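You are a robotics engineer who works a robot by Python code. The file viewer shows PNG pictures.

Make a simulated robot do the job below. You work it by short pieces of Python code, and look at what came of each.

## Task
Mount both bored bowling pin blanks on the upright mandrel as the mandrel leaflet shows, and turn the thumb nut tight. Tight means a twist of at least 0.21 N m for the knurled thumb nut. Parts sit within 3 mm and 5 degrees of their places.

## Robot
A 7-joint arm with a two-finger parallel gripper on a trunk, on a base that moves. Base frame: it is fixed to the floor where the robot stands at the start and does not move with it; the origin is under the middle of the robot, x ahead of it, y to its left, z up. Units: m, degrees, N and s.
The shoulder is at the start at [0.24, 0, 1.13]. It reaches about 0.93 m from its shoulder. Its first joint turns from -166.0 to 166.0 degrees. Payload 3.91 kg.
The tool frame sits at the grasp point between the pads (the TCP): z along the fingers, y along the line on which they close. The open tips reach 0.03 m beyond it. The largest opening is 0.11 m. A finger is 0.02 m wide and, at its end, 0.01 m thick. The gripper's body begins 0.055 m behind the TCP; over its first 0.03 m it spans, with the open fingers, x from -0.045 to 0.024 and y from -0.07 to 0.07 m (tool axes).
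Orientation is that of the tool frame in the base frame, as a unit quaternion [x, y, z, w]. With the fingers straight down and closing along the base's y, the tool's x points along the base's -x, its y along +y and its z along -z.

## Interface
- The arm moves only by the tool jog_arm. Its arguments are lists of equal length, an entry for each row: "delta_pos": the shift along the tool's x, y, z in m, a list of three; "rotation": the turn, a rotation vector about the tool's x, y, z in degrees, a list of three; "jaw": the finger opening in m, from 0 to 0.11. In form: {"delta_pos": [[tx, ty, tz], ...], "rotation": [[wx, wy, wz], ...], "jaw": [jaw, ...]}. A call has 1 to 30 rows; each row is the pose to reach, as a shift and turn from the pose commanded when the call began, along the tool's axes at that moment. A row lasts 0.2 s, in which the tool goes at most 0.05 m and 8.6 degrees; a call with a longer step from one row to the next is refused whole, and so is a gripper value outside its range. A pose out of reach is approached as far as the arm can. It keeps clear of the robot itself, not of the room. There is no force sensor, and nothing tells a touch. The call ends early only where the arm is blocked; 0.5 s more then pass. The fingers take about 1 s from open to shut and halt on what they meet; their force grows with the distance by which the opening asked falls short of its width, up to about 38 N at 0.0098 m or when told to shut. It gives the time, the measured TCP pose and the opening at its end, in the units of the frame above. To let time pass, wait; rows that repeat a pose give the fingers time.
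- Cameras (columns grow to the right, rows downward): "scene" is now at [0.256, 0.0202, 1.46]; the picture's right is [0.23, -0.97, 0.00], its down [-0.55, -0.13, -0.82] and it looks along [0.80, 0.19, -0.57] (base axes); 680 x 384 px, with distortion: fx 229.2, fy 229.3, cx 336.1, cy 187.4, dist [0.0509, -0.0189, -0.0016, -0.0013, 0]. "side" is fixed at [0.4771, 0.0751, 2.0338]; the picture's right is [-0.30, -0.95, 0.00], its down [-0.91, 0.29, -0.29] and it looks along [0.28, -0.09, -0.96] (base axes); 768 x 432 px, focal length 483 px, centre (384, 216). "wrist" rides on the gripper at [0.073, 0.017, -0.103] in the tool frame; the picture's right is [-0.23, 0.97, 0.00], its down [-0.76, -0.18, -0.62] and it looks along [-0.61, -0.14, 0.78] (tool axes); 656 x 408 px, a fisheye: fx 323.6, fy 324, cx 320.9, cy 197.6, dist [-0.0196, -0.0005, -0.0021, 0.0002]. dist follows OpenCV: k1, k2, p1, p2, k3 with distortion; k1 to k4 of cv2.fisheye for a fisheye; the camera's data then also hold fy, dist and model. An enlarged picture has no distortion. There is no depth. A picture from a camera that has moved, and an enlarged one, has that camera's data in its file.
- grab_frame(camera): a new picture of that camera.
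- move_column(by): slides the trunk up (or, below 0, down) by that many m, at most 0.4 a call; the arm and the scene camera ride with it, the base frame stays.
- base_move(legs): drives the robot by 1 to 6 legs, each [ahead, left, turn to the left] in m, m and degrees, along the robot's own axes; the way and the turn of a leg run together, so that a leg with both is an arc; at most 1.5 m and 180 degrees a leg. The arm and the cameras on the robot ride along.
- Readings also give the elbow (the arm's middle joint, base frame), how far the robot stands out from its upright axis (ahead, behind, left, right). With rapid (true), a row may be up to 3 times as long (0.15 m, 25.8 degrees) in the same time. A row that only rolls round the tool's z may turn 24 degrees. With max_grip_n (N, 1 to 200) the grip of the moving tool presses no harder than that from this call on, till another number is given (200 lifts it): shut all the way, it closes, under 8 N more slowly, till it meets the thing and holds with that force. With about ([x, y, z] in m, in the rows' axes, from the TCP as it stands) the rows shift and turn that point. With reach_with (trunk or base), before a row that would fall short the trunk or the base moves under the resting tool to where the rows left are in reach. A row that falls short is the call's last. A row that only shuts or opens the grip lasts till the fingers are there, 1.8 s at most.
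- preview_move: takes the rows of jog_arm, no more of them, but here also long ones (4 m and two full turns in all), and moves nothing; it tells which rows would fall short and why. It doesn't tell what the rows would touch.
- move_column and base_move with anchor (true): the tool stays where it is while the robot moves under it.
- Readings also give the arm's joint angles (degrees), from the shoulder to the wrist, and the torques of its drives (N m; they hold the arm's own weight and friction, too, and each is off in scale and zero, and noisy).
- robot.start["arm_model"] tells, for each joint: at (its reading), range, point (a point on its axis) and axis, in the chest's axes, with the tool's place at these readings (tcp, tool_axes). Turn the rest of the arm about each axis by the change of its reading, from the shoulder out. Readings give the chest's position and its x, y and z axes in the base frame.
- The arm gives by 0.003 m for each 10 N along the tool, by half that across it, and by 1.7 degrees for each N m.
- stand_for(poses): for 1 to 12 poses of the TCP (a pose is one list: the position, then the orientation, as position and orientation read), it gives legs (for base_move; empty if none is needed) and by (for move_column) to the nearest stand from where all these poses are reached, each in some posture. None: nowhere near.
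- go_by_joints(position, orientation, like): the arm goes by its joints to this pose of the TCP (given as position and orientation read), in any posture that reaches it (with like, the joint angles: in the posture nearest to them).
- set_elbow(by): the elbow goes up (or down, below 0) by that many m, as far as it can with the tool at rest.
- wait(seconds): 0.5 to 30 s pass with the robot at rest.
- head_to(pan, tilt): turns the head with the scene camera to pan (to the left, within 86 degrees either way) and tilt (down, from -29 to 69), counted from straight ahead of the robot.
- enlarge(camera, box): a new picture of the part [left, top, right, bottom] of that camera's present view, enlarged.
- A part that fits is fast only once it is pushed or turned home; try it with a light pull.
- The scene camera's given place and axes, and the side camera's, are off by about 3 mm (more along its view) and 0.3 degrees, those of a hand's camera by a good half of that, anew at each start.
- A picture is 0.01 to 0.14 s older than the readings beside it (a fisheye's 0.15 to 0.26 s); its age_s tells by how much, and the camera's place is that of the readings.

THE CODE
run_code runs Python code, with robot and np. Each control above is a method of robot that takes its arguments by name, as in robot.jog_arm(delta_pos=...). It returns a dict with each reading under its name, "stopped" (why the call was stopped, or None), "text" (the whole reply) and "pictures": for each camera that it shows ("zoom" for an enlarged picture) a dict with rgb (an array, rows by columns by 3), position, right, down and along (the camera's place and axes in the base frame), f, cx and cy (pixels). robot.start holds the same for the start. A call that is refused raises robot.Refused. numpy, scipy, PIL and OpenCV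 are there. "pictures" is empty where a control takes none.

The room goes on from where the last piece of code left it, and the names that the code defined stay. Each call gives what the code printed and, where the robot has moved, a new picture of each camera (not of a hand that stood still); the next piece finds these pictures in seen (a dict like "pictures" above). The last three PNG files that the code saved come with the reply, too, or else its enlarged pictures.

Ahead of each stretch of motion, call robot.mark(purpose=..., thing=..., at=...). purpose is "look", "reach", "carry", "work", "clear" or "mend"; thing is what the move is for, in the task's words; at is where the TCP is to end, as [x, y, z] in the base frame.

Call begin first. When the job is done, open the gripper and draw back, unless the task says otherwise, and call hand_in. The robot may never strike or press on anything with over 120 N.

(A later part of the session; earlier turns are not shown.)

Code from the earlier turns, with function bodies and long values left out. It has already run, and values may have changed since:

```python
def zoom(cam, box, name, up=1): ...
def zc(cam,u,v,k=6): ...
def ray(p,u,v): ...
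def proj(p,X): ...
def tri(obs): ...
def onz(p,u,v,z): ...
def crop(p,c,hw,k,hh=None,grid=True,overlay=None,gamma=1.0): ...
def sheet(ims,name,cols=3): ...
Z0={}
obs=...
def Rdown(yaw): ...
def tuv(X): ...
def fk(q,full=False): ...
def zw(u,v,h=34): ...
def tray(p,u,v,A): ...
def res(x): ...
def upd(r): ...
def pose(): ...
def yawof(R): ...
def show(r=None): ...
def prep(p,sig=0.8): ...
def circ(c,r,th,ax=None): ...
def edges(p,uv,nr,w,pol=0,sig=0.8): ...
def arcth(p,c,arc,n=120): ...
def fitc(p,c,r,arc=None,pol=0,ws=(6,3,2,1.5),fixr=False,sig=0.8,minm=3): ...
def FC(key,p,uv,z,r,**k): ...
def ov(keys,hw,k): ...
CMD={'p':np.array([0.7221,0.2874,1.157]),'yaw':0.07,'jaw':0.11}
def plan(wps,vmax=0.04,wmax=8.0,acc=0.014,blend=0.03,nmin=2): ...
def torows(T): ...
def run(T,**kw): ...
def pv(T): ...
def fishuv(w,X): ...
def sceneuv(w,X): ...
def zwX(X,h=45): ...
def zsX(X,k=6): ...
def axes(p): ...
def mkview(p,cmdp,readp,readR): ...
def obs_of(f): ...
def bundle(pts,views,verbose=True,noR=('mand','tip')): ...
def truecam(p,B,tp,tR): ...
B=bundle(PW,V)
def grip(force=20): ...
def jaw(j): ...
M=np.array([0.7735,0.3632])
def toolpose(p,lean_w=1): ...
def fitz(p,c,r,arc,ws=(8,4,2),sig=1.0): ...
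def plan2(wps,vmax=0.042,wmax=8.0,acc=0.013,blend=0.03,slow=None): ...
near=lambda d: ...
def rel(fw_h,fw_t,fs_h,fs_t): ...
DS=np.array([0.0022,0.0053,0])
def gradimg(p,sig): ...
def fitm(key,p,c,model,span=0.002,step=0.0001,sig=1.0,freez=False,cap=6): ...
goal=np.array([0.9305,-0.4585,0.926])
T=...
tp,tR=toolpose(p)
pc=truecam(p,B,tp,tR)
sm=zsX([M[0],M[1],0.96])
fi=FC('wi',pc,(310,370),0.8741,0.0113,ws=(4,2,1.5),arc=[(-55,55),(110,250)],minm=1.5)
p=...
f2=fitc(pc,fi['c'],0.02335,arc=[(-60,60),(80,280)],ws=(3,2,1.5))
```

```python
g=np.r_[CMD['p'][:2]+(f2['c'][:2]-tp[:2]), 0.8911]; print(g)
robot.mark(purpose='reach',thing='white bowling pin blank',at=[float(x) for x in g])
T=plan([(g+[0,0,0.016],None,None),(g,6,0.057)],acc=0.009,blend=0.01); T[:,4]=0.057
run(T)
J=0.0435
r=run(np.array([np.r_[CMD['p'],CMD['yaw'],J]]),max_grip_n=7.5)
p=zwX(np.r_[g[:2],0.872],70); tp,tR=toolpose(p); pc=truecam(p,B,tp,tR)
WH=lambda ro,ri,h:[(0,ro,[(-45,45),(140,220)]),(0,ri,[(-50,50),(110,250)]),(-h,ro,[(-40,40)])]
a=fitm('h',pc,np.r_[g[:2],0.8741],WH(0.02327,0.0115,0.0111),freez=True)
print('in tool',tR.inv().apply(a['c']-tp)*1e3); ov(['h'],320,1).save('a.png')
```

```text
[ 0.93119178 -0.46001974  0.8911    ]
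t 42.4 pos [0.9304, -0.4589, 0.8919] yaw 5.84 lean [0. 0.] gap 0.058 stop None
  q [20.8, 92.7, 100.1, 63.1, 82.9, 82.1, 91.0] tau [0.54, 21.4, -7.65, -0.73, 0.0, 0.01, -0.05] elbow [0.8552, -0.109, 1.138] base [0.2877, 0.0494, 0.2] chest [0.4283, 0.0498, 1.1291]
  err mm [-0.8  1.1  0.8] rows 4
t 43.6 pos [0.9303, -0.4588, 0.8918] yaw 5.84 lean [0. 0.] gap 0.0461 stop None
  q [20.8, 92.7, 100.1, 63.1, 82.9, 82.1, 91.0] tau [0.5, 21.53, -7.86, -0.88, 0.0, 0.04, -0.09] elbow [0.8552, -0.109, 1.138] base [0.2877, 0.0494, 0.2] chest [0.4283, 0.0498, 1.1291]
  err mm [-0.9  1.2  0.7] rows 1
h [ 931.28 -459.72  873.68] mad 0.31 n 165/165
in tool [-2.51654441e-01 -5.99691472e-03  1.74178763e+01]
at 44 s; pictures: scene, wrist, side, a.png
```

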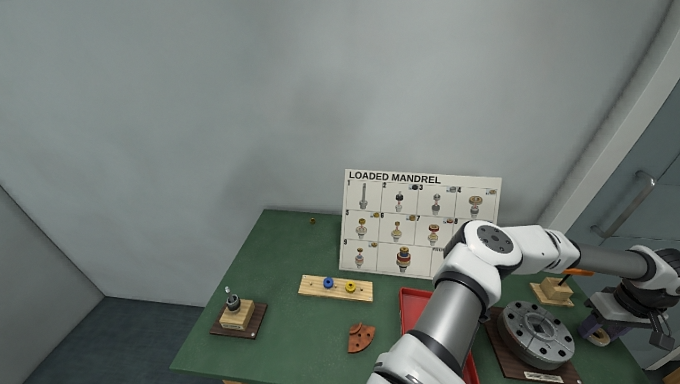

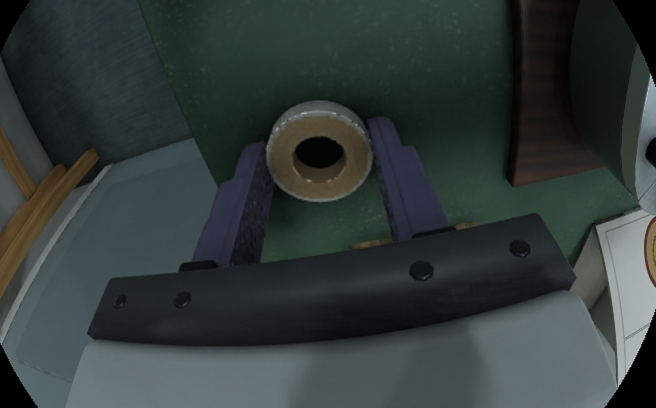

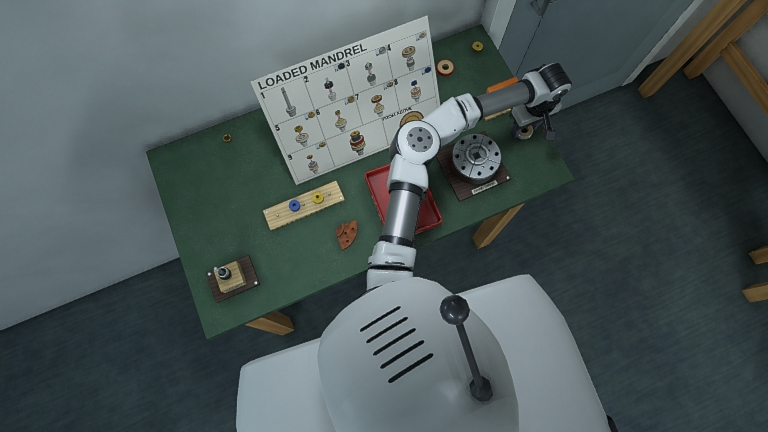

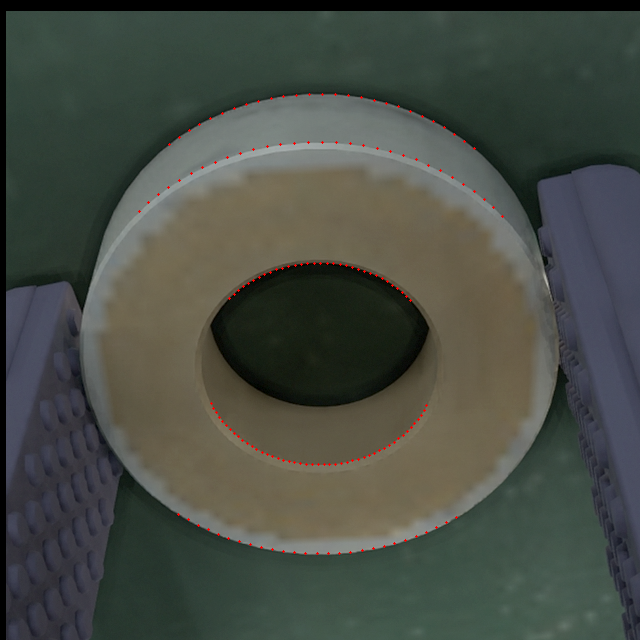

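```python
M2=np.array([0.7732,0.3633])
robot.mark(purpose='carry',thing='white bowling pin blank',at=[0.7732,0.3633,0.967])
T=plan2([(np.r_[g[:2]+[-0.004,0.010],1.04],6,J),([0.90,-0.22,1.05],None,J),([0.87,0.14,1.058],None,J),(np.r_[M2,1.058],28,J),(np.r_[M2,0.9812],28,J)],blend=[0.06,0.1,0.1,0.014],vmax=0.047,slow=lambda d: 0.014 if (np.hypot(*(d[:2]-M))<0.012 and d[2]>1.02) else 0.047)
print(len(T)); print(T[-9:].round(3)); run(T); upd(robot.wait(seconds=0.5))
wh=zwX(CMD['p']+[0,0,-0.025],70); tp,tR=toolpose(wh); whc=truecam(wh,B,tp,tR); sh=zsX([M[0],M[1],0.96])
crop(whc,(328,328),328,2,gamma=0.7).save('a.png'); crop(sh,(340,200),100,6,gamma=0.6).save('b.png')
```

```text
29
[[ 0.801  0.3    1.058 26.179  0.044]
 [ 0.787  0.331  1.058 27.077  0.044]
 [ 0.779  0.351  1.058 27.647  0.044]
 [ 0.774  0.362  1.052 27.955  0.044]
 [ 0.773  0.363  1.039 28.     0.044]
 [ 0.773  0.363  1.025 28.     0.044]
 [ 0.773  0.363  1.008 28.     0.044]
 [ 0.773  0.363  0.989 28.     0.044]
 [ 0.773  0.363  0.981 28.     0.044]]
t 49.9 pos [0.7729, 0.3634, 0.982] yaw 28.13 lean [-0.03  0.11] gap 0.0461 stop None
  q [-114.3, 94.7, 83.5, 124.1, 82.6, 92.7, 141.6] tau [0.25, 13.19, -8.14, -0.56, 0.09, -0.05, -0.05] elbow [0.4132, 0.393, 1.1634] base [0.2877, 0.0494, 0.2] chest [0.4285, 0.0506, 1.1309]
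  err mm [-0.3  0.1  0.8] rows 29
at 50 s; pictures: scene, wrist, side, a.png, b.png
```

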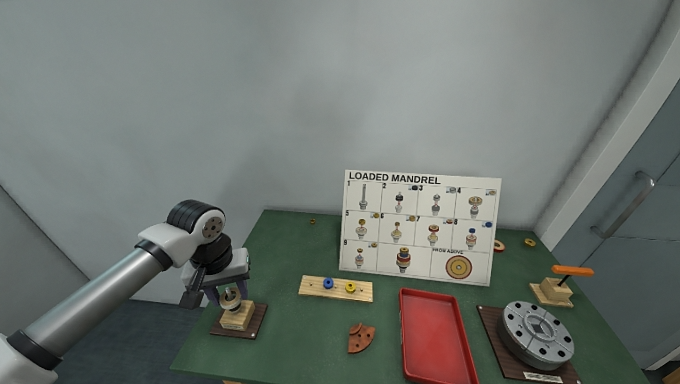

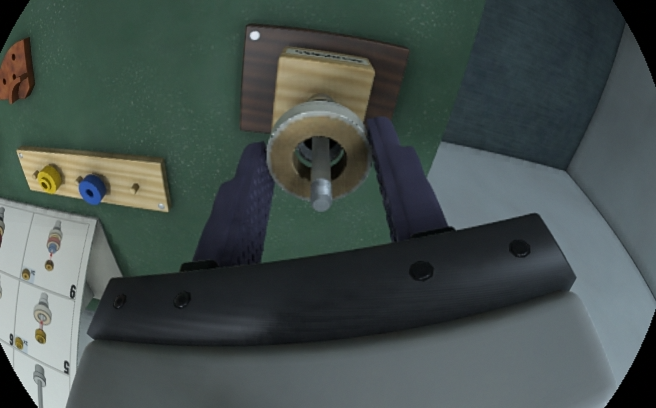

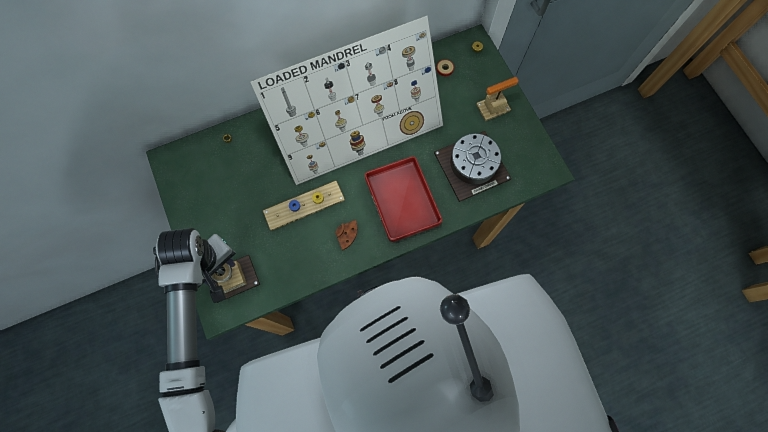

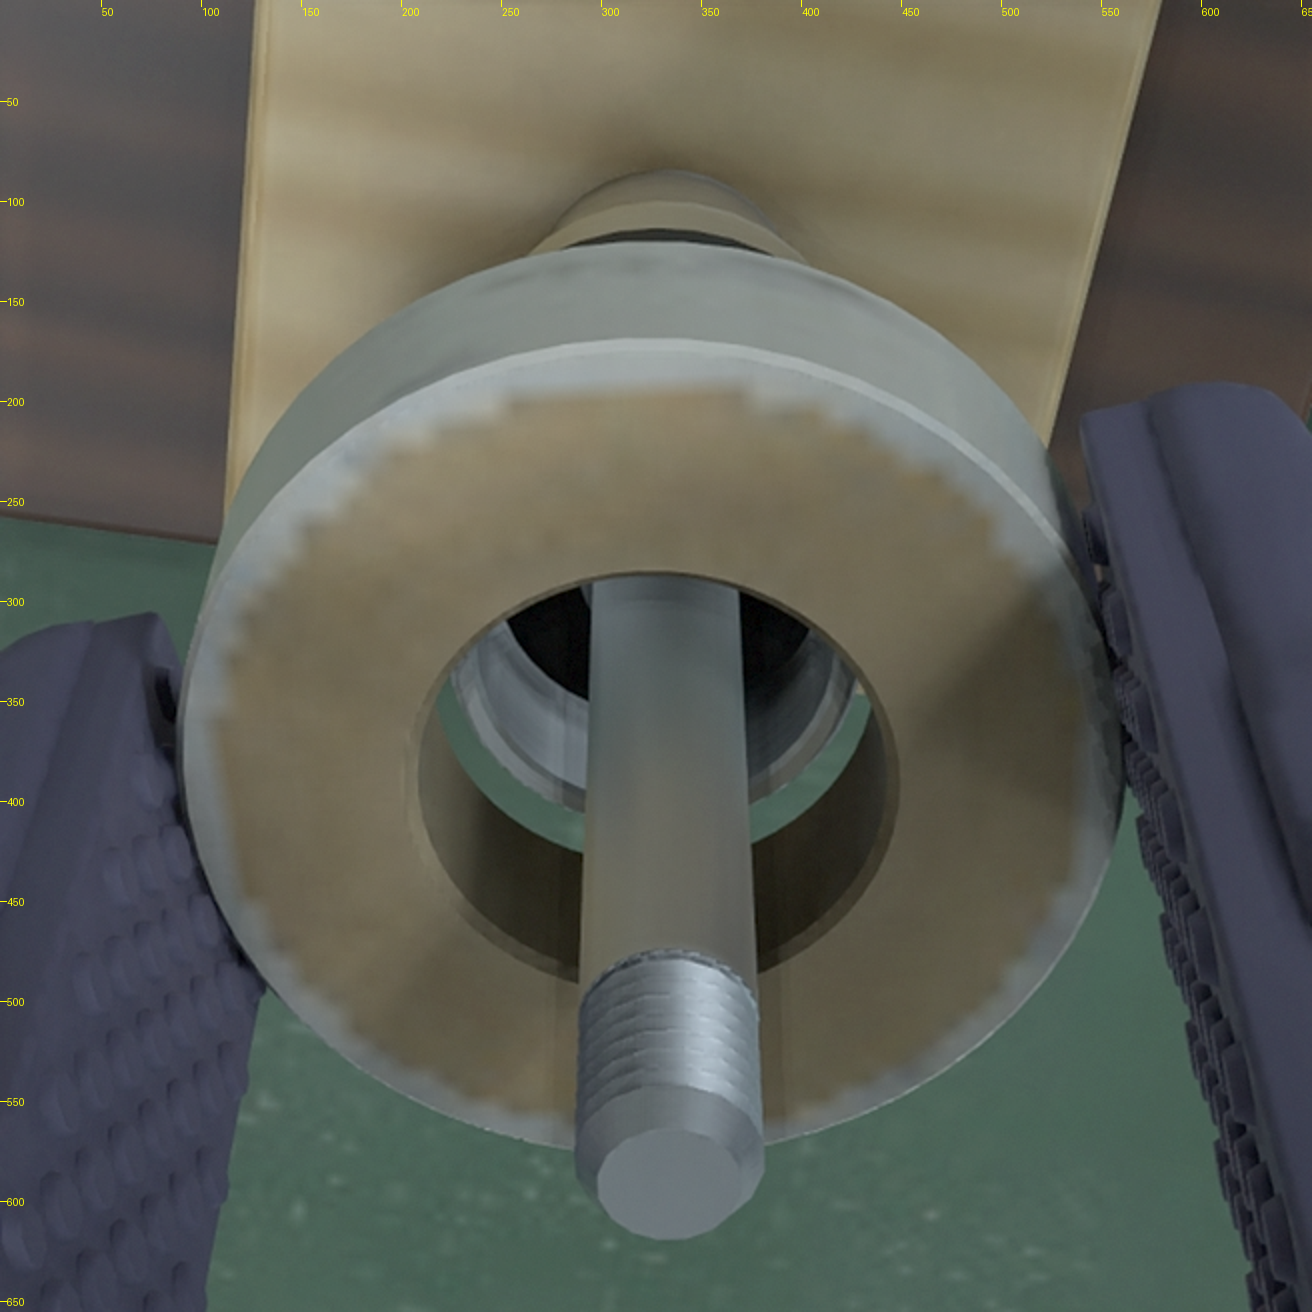

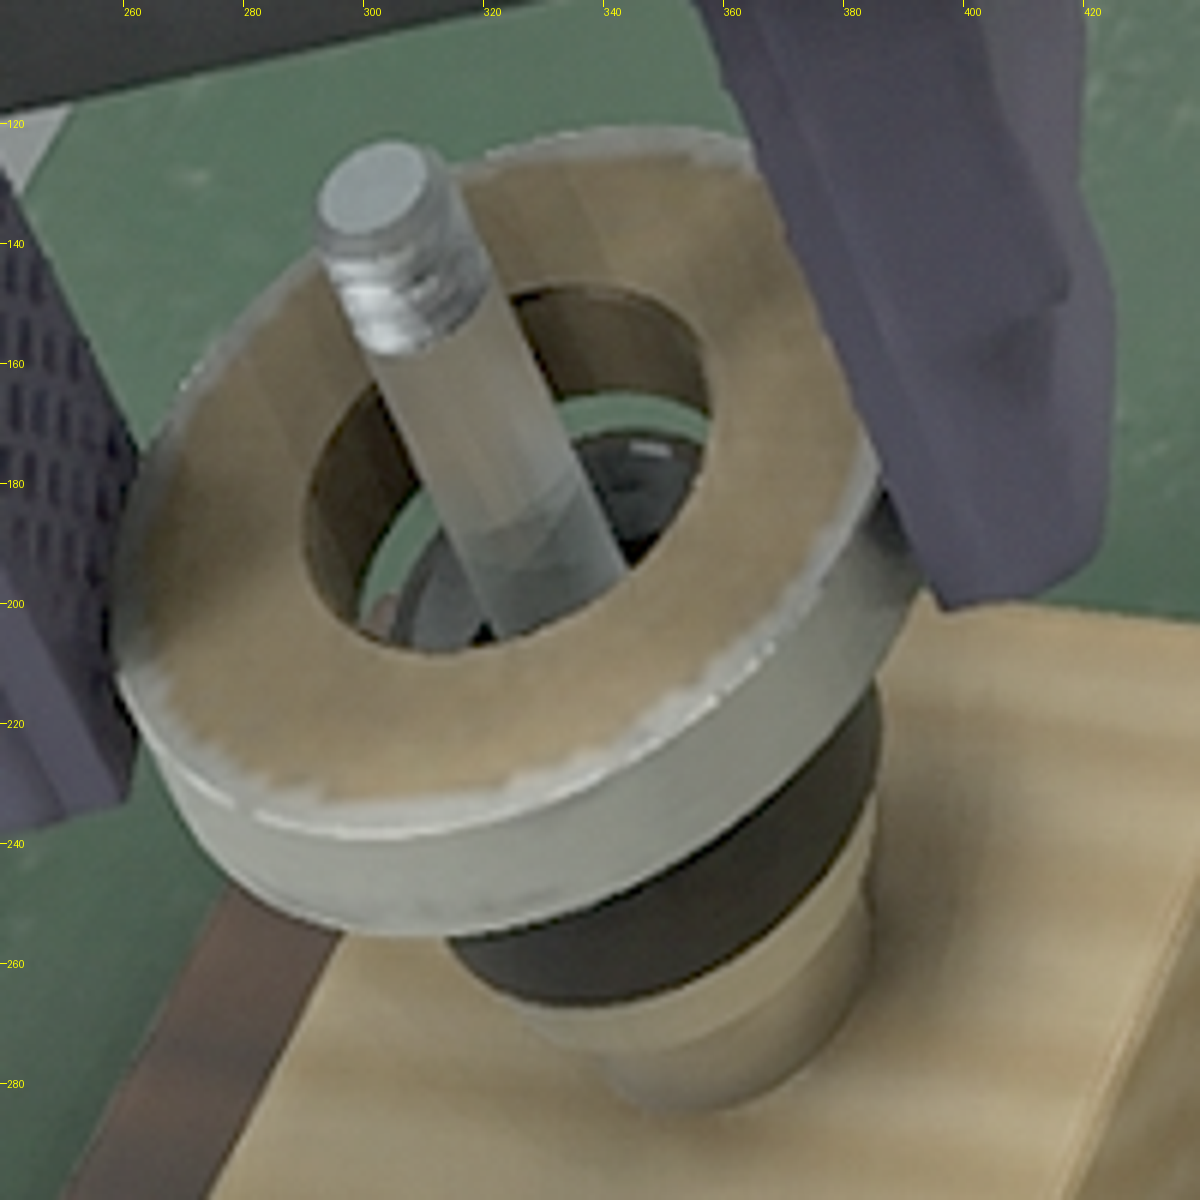

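```python
zh=tp[2]-0.0174
a=fitm('h',whc,np.r_[M2,zh],[(0,0.02327,[(-45,45),(140,165),(195,220)]),(0,0.0115,[(-50,50),(110,150),(210,250)]),(-0.0111,0.02327,[(-40,40)])])
b=fitm('t',whc,np.r_[M2,0.9496],[(0,0.01105,[(115,155),(205,245)])],span=0.001)
bt=fitm('tt',whc,np.r_[M2,0.9951],[(0,0.00296,None)])
c=fitm('sh',sh,np.r_[M,zh]+DS,[(0,0.02327,[(-70,50),(140,190)]),(0,0.0115,[(-60,60)]),(-0.0111,0.02327,[(-70,50)])],sig=0.8)
d=fitm('st',sh,np.r_[M,0.9496]+DS,[(0,0.01105,[(130,155),(205,240)])],sig=0.8,span=0.001)
dt=fitm('stip',sh,np.r_[M,0.9951]+DS,[(0,0.00296,None)],sig=0.8)
print('vs tube'); x=rel(a,b,c,d); print('vs tip'); xt=rel(a,bt,c,dt); print(tp)
sheet([ov(['h','t','tt'],300,1),ov(['sh','st','stip'],75,4)],'a.png')
```

```text
h [773.3  363.7  964.17] mad 0.33 n 137/137
t [773.58 363.88 949.6 ] mad 0.31 n 25/26
tt [772.79 364.27 995.1 ] mad 0.29 n 119/120
sh [775.47 368.16 964.17] mad 0.19 n 138/138
st [776.21 368.35 949.6 ] mad 0.14 n 20/20
stip [775.33 368.76 995.1 ] mad 0.13 n 120/120
vs tube
   offset by one camera [-0.27 -0.19]
   offset by one camera [-0.74 -0.19]
dx,dy,dz mm [-0.64 -0.28  0.24] res [-0.22 -0.05  0.22  0.05  0.04]
vs tip
   offset by one camera [ 0.51 -0.58]
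   offset by one camera [ 0.14 -0.6 ]
dx,dy,dz mm [ 0.24 -0.65  0.16] res [-0.18 -0.05  0.18  0.05  0.02]
[0.77307737 0.36351117 0.98157287]
at 50 s; pictures: a.png
```

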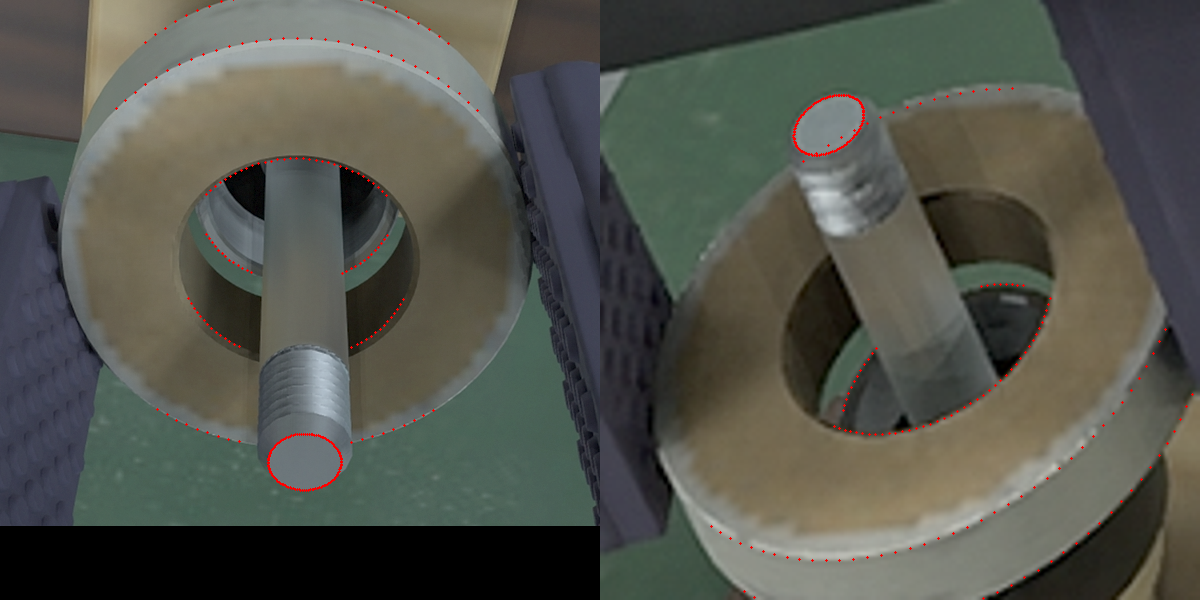

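```python
M3=CMD['p'][:2]+np.array([0.0002,0.0002])
run(np.array([np.r_[M3,z,28,J] for z in (0.9797,0.978,0.976,0.9732,0.970,0.9678,0.9666)])); upd(robot.wait(seconds=0.5))
wh=zwX(CMD['p']+[0,0,-0.025],70); tp,tR=toolpose(wh); whc=truecam(wh,B,tp,tR); sh=zsX([M[0],M[1],0.96])
zh=tp[2]-0.0174
a=fitm('h',whc,np.r_[M2,zh],[(0,0.02327,[(-45,45),(140,165),(195,220)]),(-0.0111,0.02327,[(-40,40)])],freez=True); print('in tool',tR.inv().apply(a['c']-tp)*1e3)
c=fitm('sh',sh,np.r_[M,zh]+DS,[(0,0.02327,[(-70,50),(140,190)]),(-0.0111,0.02327,[(-70,50)])],sig=0.8)
crop(whc,(328,328),328,1,gamma=0.7).save('a.png'); crop(sh,(340,220),100,5,gamma=0.6).save('b.png')
```

```text
t 52.1 pos [0.7723, 0.3639, 0.9666] yaw 28.13 lean [-0.03  0.11] gap 0.0461 stop None
  q [-114.3, 93.8, 85.4, 124.3, 84.5, 91.7, 141.6] tau [0.06, 13.01, -8.12, -0.27, 0.1, -0.02, -0.09] elbow [0.4104, 0.3937, 1.1585] base [0.2877, 0.0494, 0.2] chest [0.4285, 0.0506, 1.1309]
  err mm [-1.1  0.4  0. ] rows 7
h [772.94 363.59 949.73] mad 0.26 n 76/76
in tool [-0.21566259  0.03186948 17.1549597 ]
sh [775.4  368.93 949.49] mad 0.21 n 97/97
at 53 s; pictures: scene, wrist, side, a.png, b.png
```

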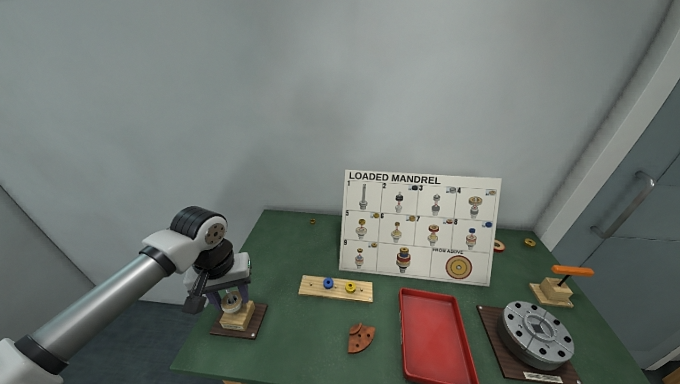

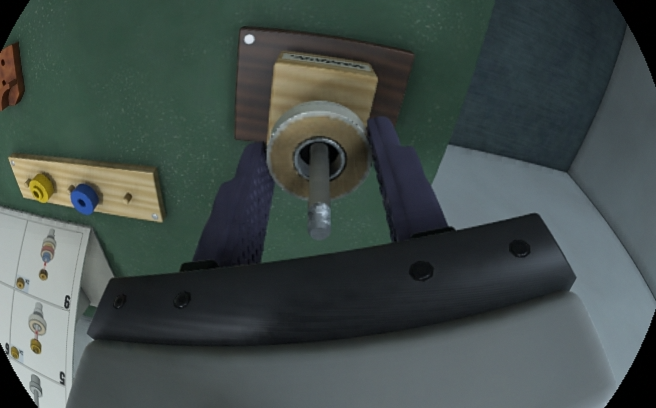

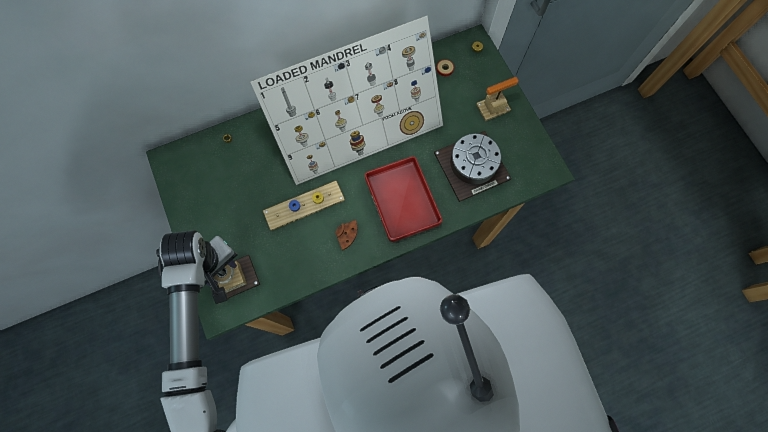

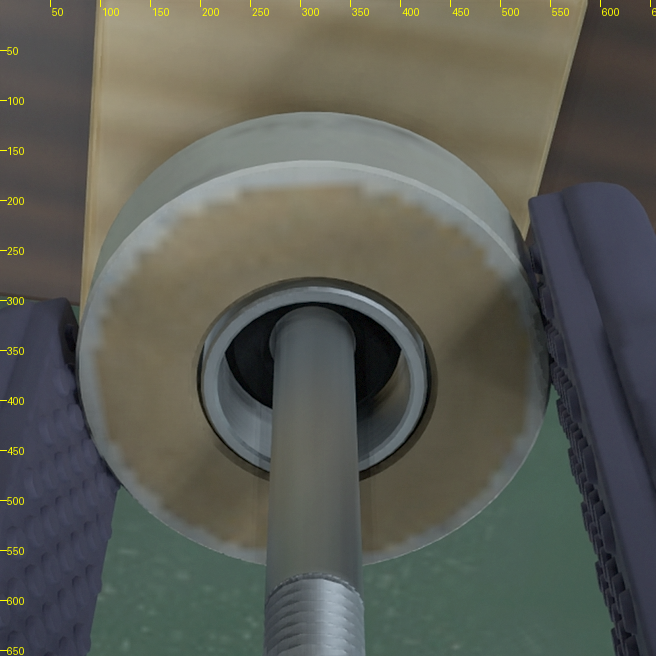

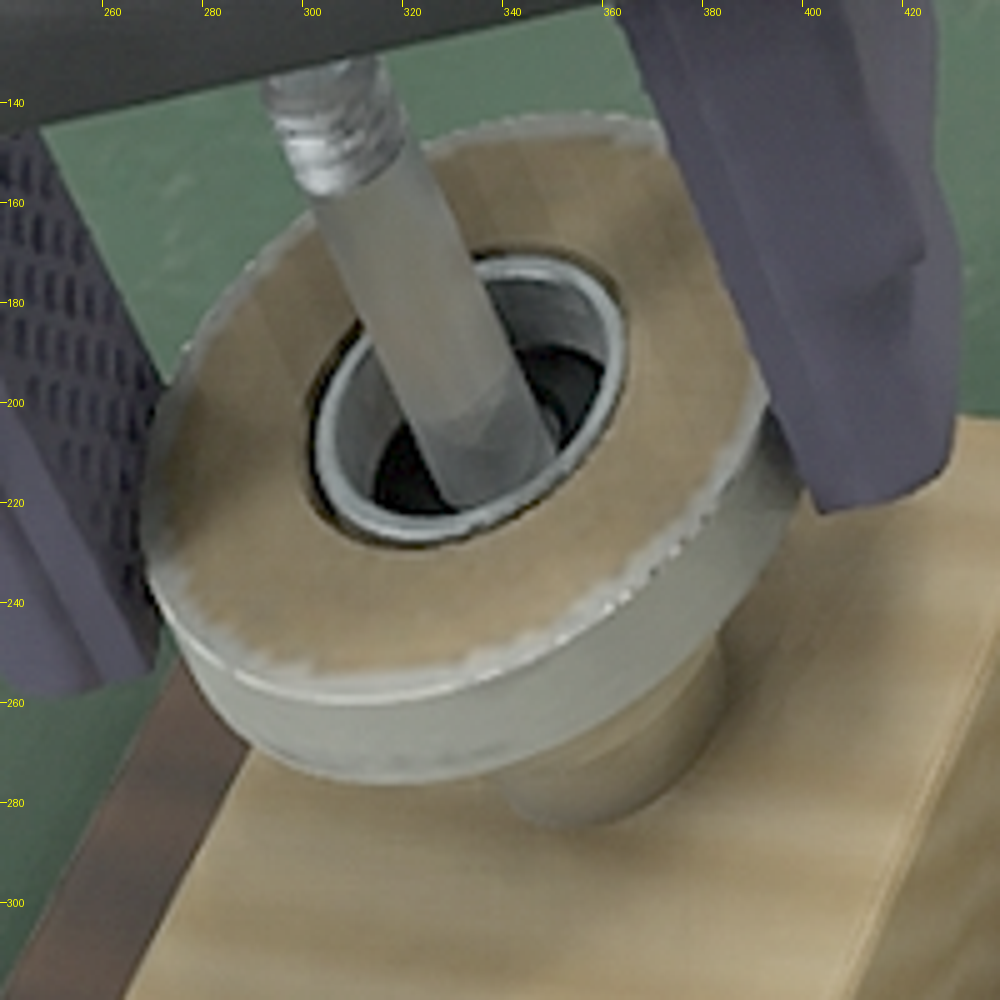

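```python
robot.mark(purpose='clear',thing='white bowling pin blank',at=[0.7734,0.3635,1.05])
jaw(0.058)
goal=np.array([0.9044,0.1135,0.942])
T=plan2([(np.r_[M3,1.064],28,0.058),(np.r_[goal[:2]+[-0.02,0.035],1.02],56,0.042),(goal,60,0.042)],blend=[0.025,0.07],vmax=0.046)
T[:,4]=np.where(np.arange(len(T))<4,0.058,0.042)
robot.mark(purpose='reach',thing='yellow bushing',at=[0.9044,0.1135,0.9056])
run(T); upd(robot.wait(seconds=0.5))
p=zwX(np.r_[goal[:2],0.886],45); tp,tR=toolpose(p); pc=truecam(p,B,tp,tR); print(tp)
a=fitm('y',pc,np.r_[goal[:2],0.8885],[(0,0.0139,None),(-0.011,0.0139,[(-70,70)])],span=0.003,freez=True)
ov(['y'],260,2).save('a.png')
sm=zsX([M[0],M[1],0.96]); crop(sm,(340,200),100,4,gamma=0.6).save('b.png')
```

```text
t 53.2 pos [0.7722, 0.3639, 0.9667] yaw 28.13 lean [-0.03  0.11] gap 0.058 stop None
  q [-114.3, 93.8, 85.4, 124.3, 84.5, 91.7, 141.6] tau [0.42, 13.32, -8.27, -0.76, 0.04, 0.04, -0.08] elbow [0.4104, 0.3937, 1.1585] base [0.2877, 0.0494, 0.2] chest [0.4285, 0.0506, 1.1309]
  err mm [-1.2  0.4  0.1] rows 1
t 56.2 pos [0.9032, 0.1135, 0.9429] yaw 59.59 lean [-0.21  0.14] gap 0.0435 stop None
  q [-72.8, 105.9, 95.1, 127.6, 80.3, 76.6, 67.4] tau [0.11, 12.75, -8.08, -1.07, 0.03, -0.05, -0.05] elbow [0.6647, 0.3696, 1.2239] base [0.2877, 0.0494, 0.2] chest [0.4299, 0.0513, 1.1308]
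  err mm [-1.2  0.   0.9] rows 13
[0.90410814 0.11314009 0.94235002]
y [905.03 112.27 888.26] mad 0.18 n 167/167
at 57 s; pictures: scene, wrist, side, a.png, b.png
```

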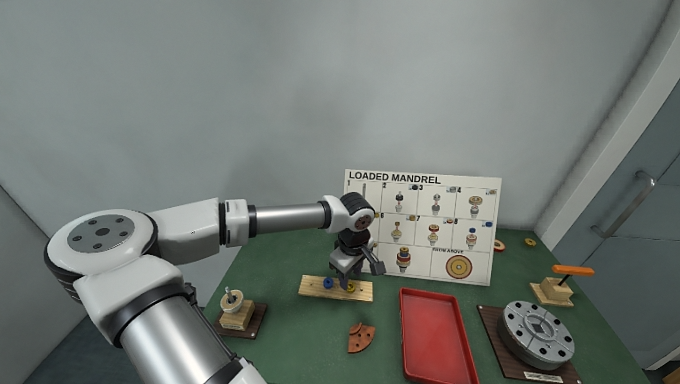

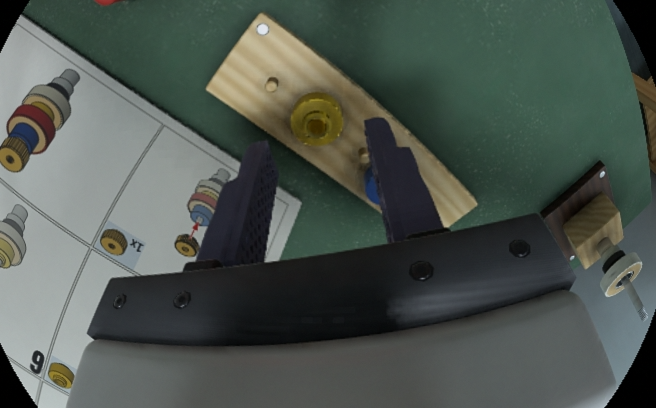

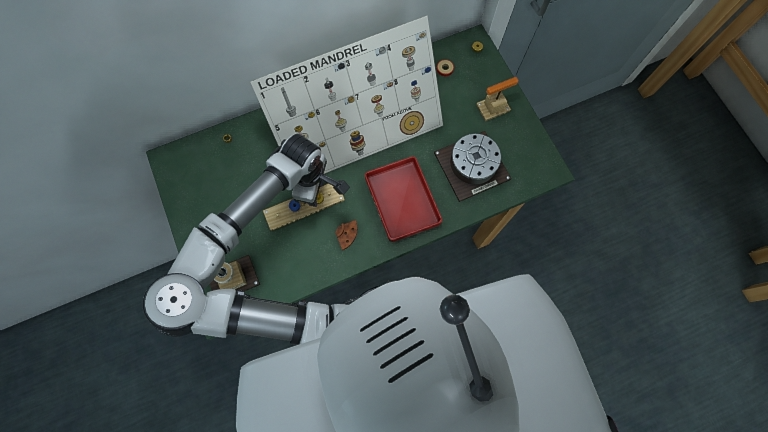

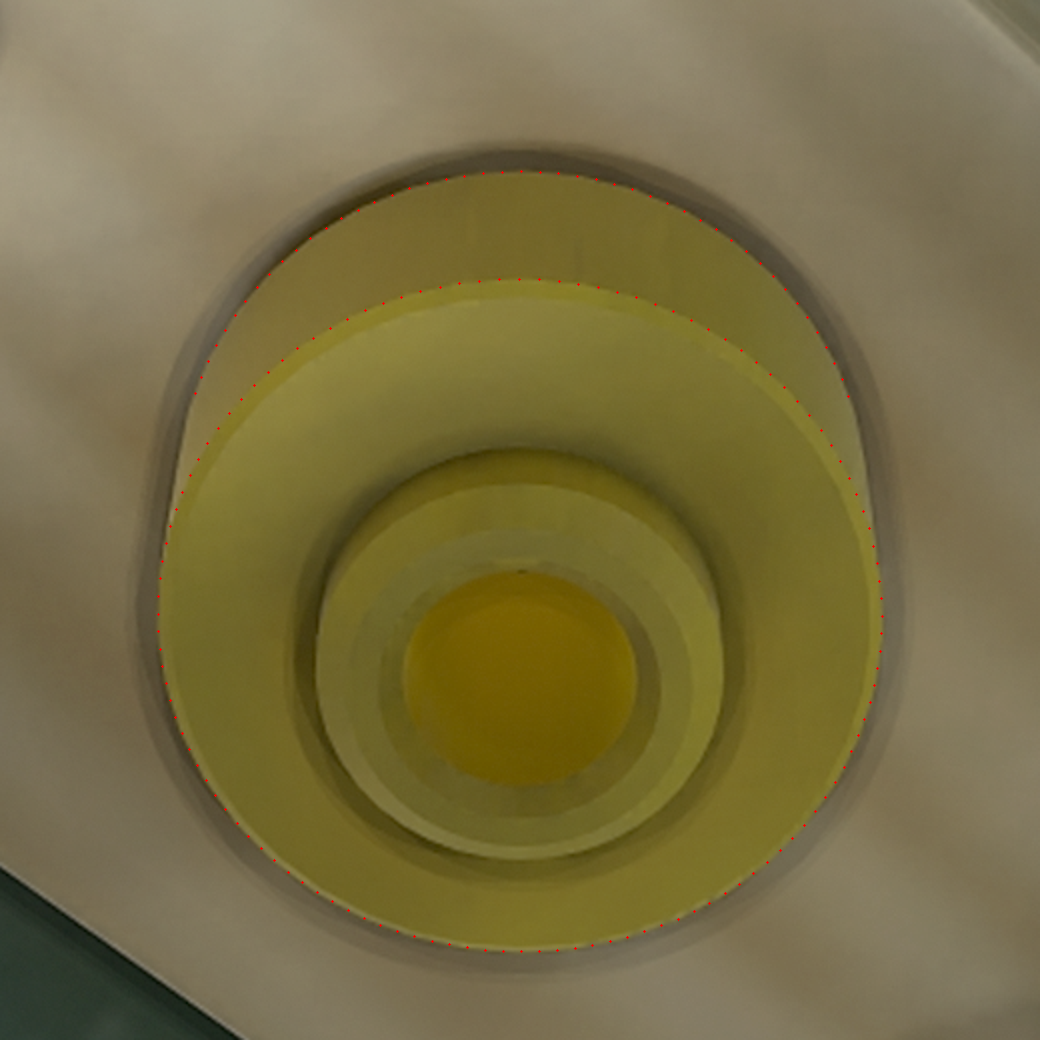

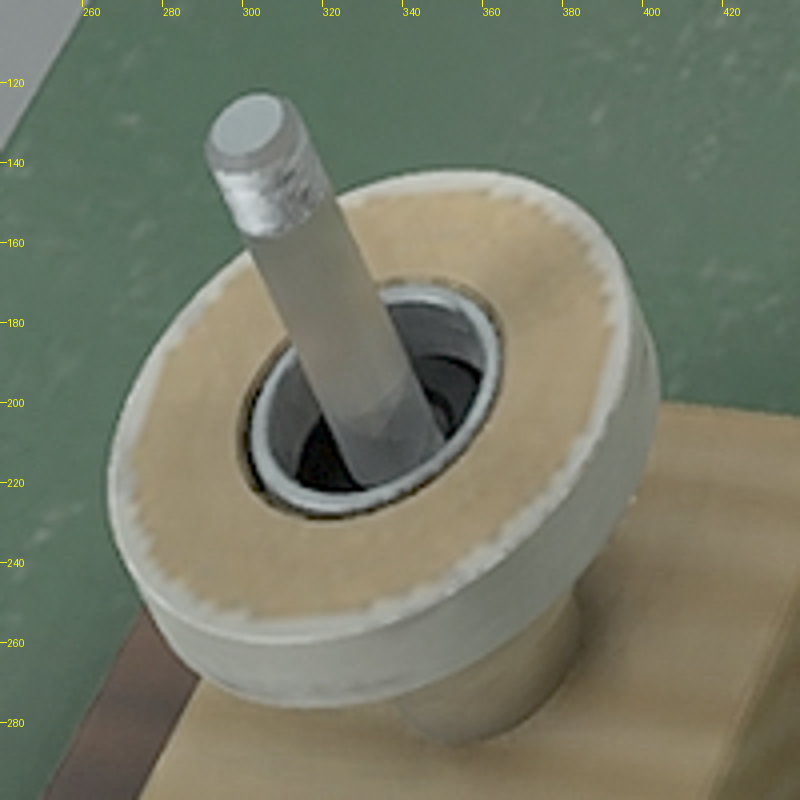

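```python
cw=fitm('sw',sm,np.r_[M,0.9497]+DS,[(0,0.02327,None),(-0.0111,0.02327,[(-70,70)])],sig=0.8)
ct=fitm('stip',sm,np.r_[M,0.9951]+DS,[(0,0.00296,None)],sig=0.8); WOFF=(cw['c']-ct['c'])[:2]
g=np.r_[CMD['p'][:2]+(a['c'][:2]-tp[:2]), 0.9054]; print(g)
T=plan([(g+[0,0,0.016],None,None),(g,60,0.037)],acc=0.009,blend=0.01); T[:,4]=0.037
run(T)
J=0.0248
r=run(np.array([np.r_[CMD['p'],CMD['yaw'],J]]),max_grip_n=7.5)
BU=[(0,0.0139,[(-55,55),(130,230)]),(-0.011,0.0139,[(-50,50)])]
p=zwX(np.r_[g[:2],0.886],50); tp,tR=toolpose(p); pc=truecam(p,B,tp,tR)
a=fitm('h',pc,np.r_[g[:2],0.8883],BU,freez=True); HZ=tR.inv().apply(a['c']-tp); print('in tool',HZ*1e3)
if 0.026<r['finger_gap']<0.029 and abs(HZ[0])<0.002:
    M2=np.array([0.7732,0.3637])
    robot.mark(purpose='carry',thing='yellow bushing',at=[0.7732,0.3637,0.979])
    T=plan2([(np.r_[g[:2]+[-0.003,0.006],1.0],58,J),(np.r_[M2+[0.05,-0.09],1.058],None,J),(np.r_[M2,1.06],28,J),(np.r_[M2,1.036],28,J)],blend=[0.05,0.05,0.012],slow=near)
    run(T); upd(robot.wait(seconds=0.5))
    wh=zwX(CMD['p']+[0,0,-0.05],70); tp,tR=toolpose(wh); whc=truecam(wh,B,tp,tR); sh=zsX([M[0],M[1],0.985])
    crop(whc,(328,328),328,2,gamma=0.7).save('a.png'); crop(sh,(340,192),120,5,gamma=0.6).save('b.png')
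```

```text
sw [775.37 368.97 949.7 ] mad 0.34 n 167/167
stip [775.33 368.82 995.1 ] mad 0.16 n 120/120
[0.90531824 0.11262825 0.9054    ]
t 57.8 pos [0.9028, 0.1125, 0.9052] yaw 60.16 lean [-0.11  0.2 ] gap 0.0373 stop None
  q [-71.3, 103.5, 100.1, 127.6, 85.2, 74.1, 65.5] tau [0.37, 13.07, -7.9, -0.54, 0.06, -0.04, -0.12] elbow [0.672, 0.3734, 1.2086] base [0.2877, 0.0494, 0.2] chest [0.4299, 0.0512, 1.1308]
  err mm [-2.5 -0.1 -0.2] rows 4
t 58.9 pos [0.9028, 0.1125, 0.9054] yaw 60.16 lean [-0.11  0.2 ] gap 0.0269 stop None
  q [-71.3, 103.5, 100.1, 127.6, 85.2, 74.1, 65.5] tau [0.42, 13.14, -7.59, -0.7, 0.02, 0.02, -0.09] elbow [0.672, 0.3734, 1.2086] base [0.2877, 0.0494, 0.2] chest [0.4299, 0.0512, 1.1308]
  err mm [-2.5 -0.1  0. ] rows 1
h [904.74 112.58 887.62] mad 0.23 n 99/103
in tool [-0.58993942  0.02531587 18.10818647]
t 62.2 pos [0.7723, 0.3634, 1.0371] yaw 28.24 lean [ 0.14 -0.08] gap 0.0272 stop None
  q [-114.2, 98.8, 77.1, 121.8, 75.7, 95.9, 142.5] tau [-0.15, 12.92, -7.86, -1.5, 0.1, -0.06, -0.09] elbow [0.4133, 0.3874, 1.194] base [0.2877, 0.0494, 0.2] chest [0.4283, 0.051, 1.1306]
  err mm [-0.9 -0.3  1.1] rows 14
at 63 s; pictures: scene, wrist, side, a.png, b.png
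```

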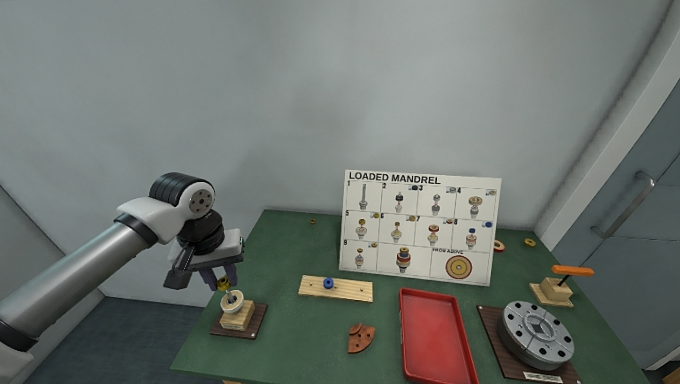

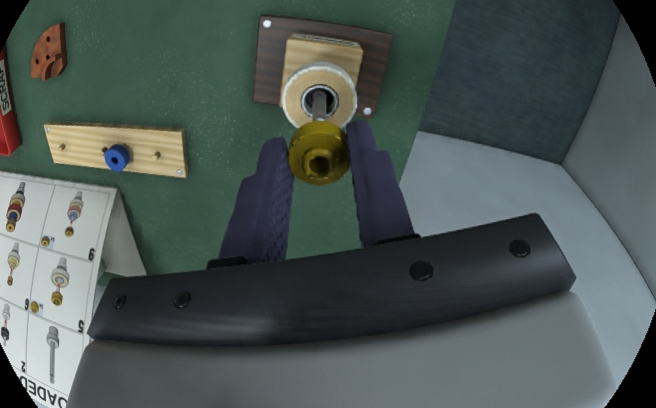

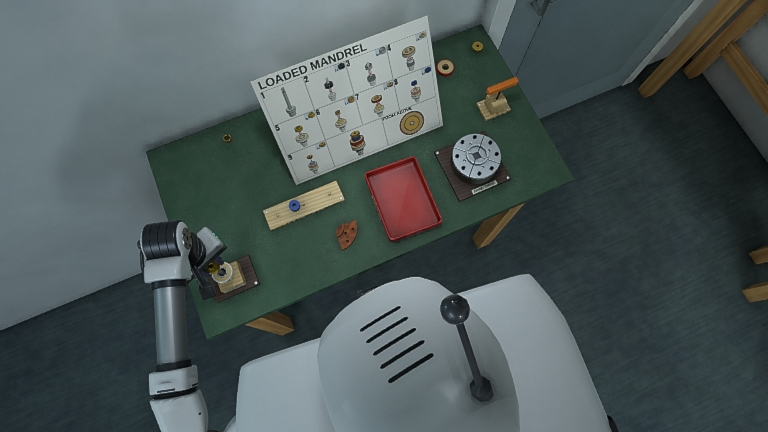

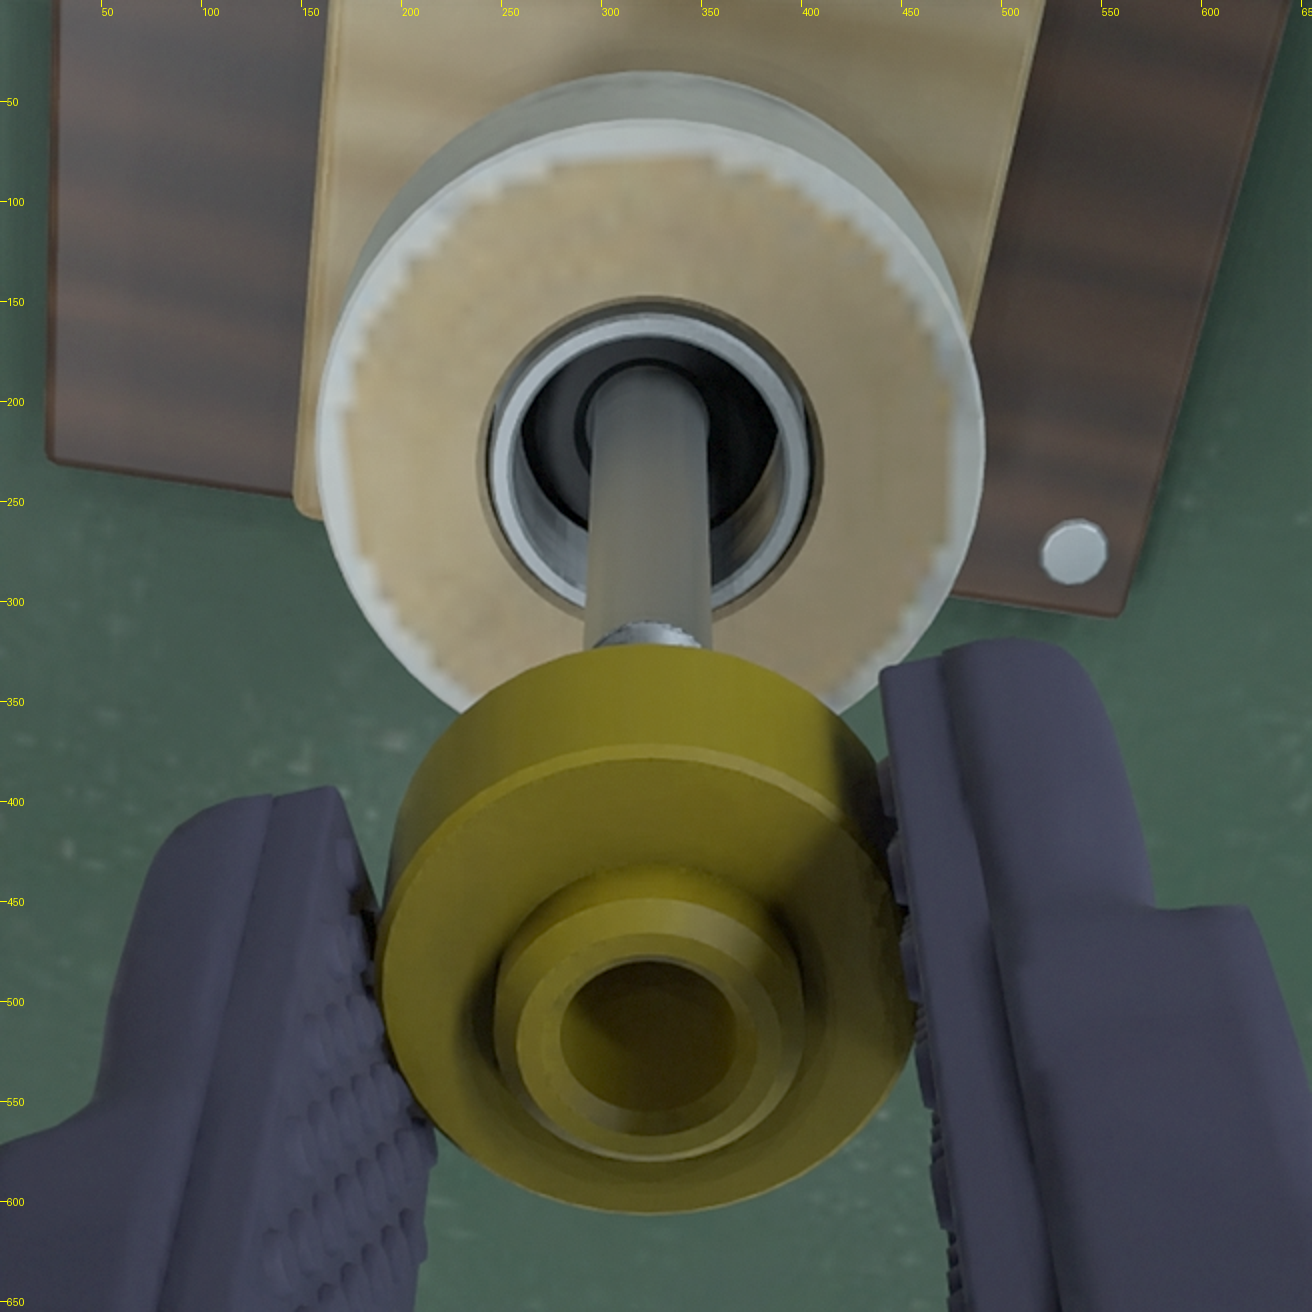

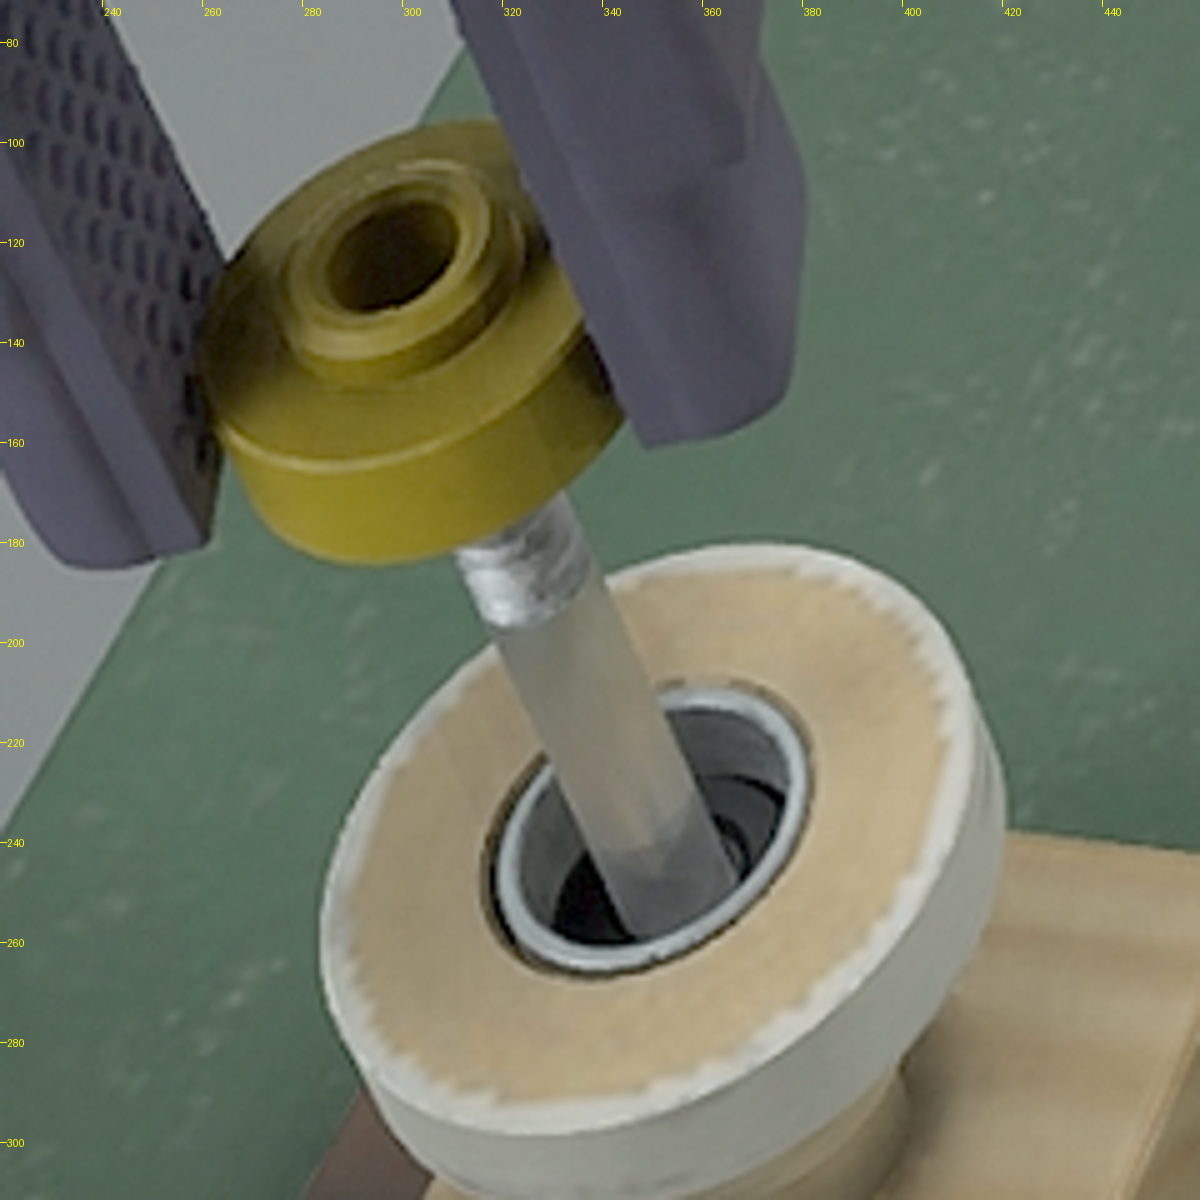

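```python
zh=tp[2]-HZ[2]
a=fitm('h',whc,np.r_[M2,zh],BU)
b=fitm('t',whc,np.r_[M2,0.9497],[(0,0.02327,[(-130,130)]),(-0.0111,0.02327,[(-60,60)])])
c=fitm('sh',sh,np.r_[M,zh]+DS,[(0,0.0139,[(-70,50),(160,240)]),(-0.011,0.0139,[(-70,60)])],sig=0.8)
d=fitm('st',sh,np.r_[M,0.9497]+DS,[(0,0.02327,[(-160,160)]),(-0.0111,0.02327,[(-70,70)])],sig=0.8)
x=rel(a,b,c,d); print(tp,WOFF*1e3)
sheet([ov(['h','t'],300,1),ov(['sh','st'],100,3)],'a.png')
```

```text
h [ 773.28  364.11 1017.99] mad 0.31 n 103/103
t [773.03 363.92 949.7 ] mad 0.18 n 128/128
sh [ 775.81  369.32 1017.99] mad 0.19 n 107/111
st [775.38 368.91 949.7 ] mad 0.40 n 154/154
   offset by one camera [0.24 0.19]
   offset by one camera [0.42 0.41]
dx,dy,dz mm [0.16 0.17 0.31] res [ 0.1   0.03 -0.1  -0.03  0.05]
[0.7726222  0.36377555 1.03609507] [0.04408311 0.14671478]
at 63 s; pictures: a.png
```

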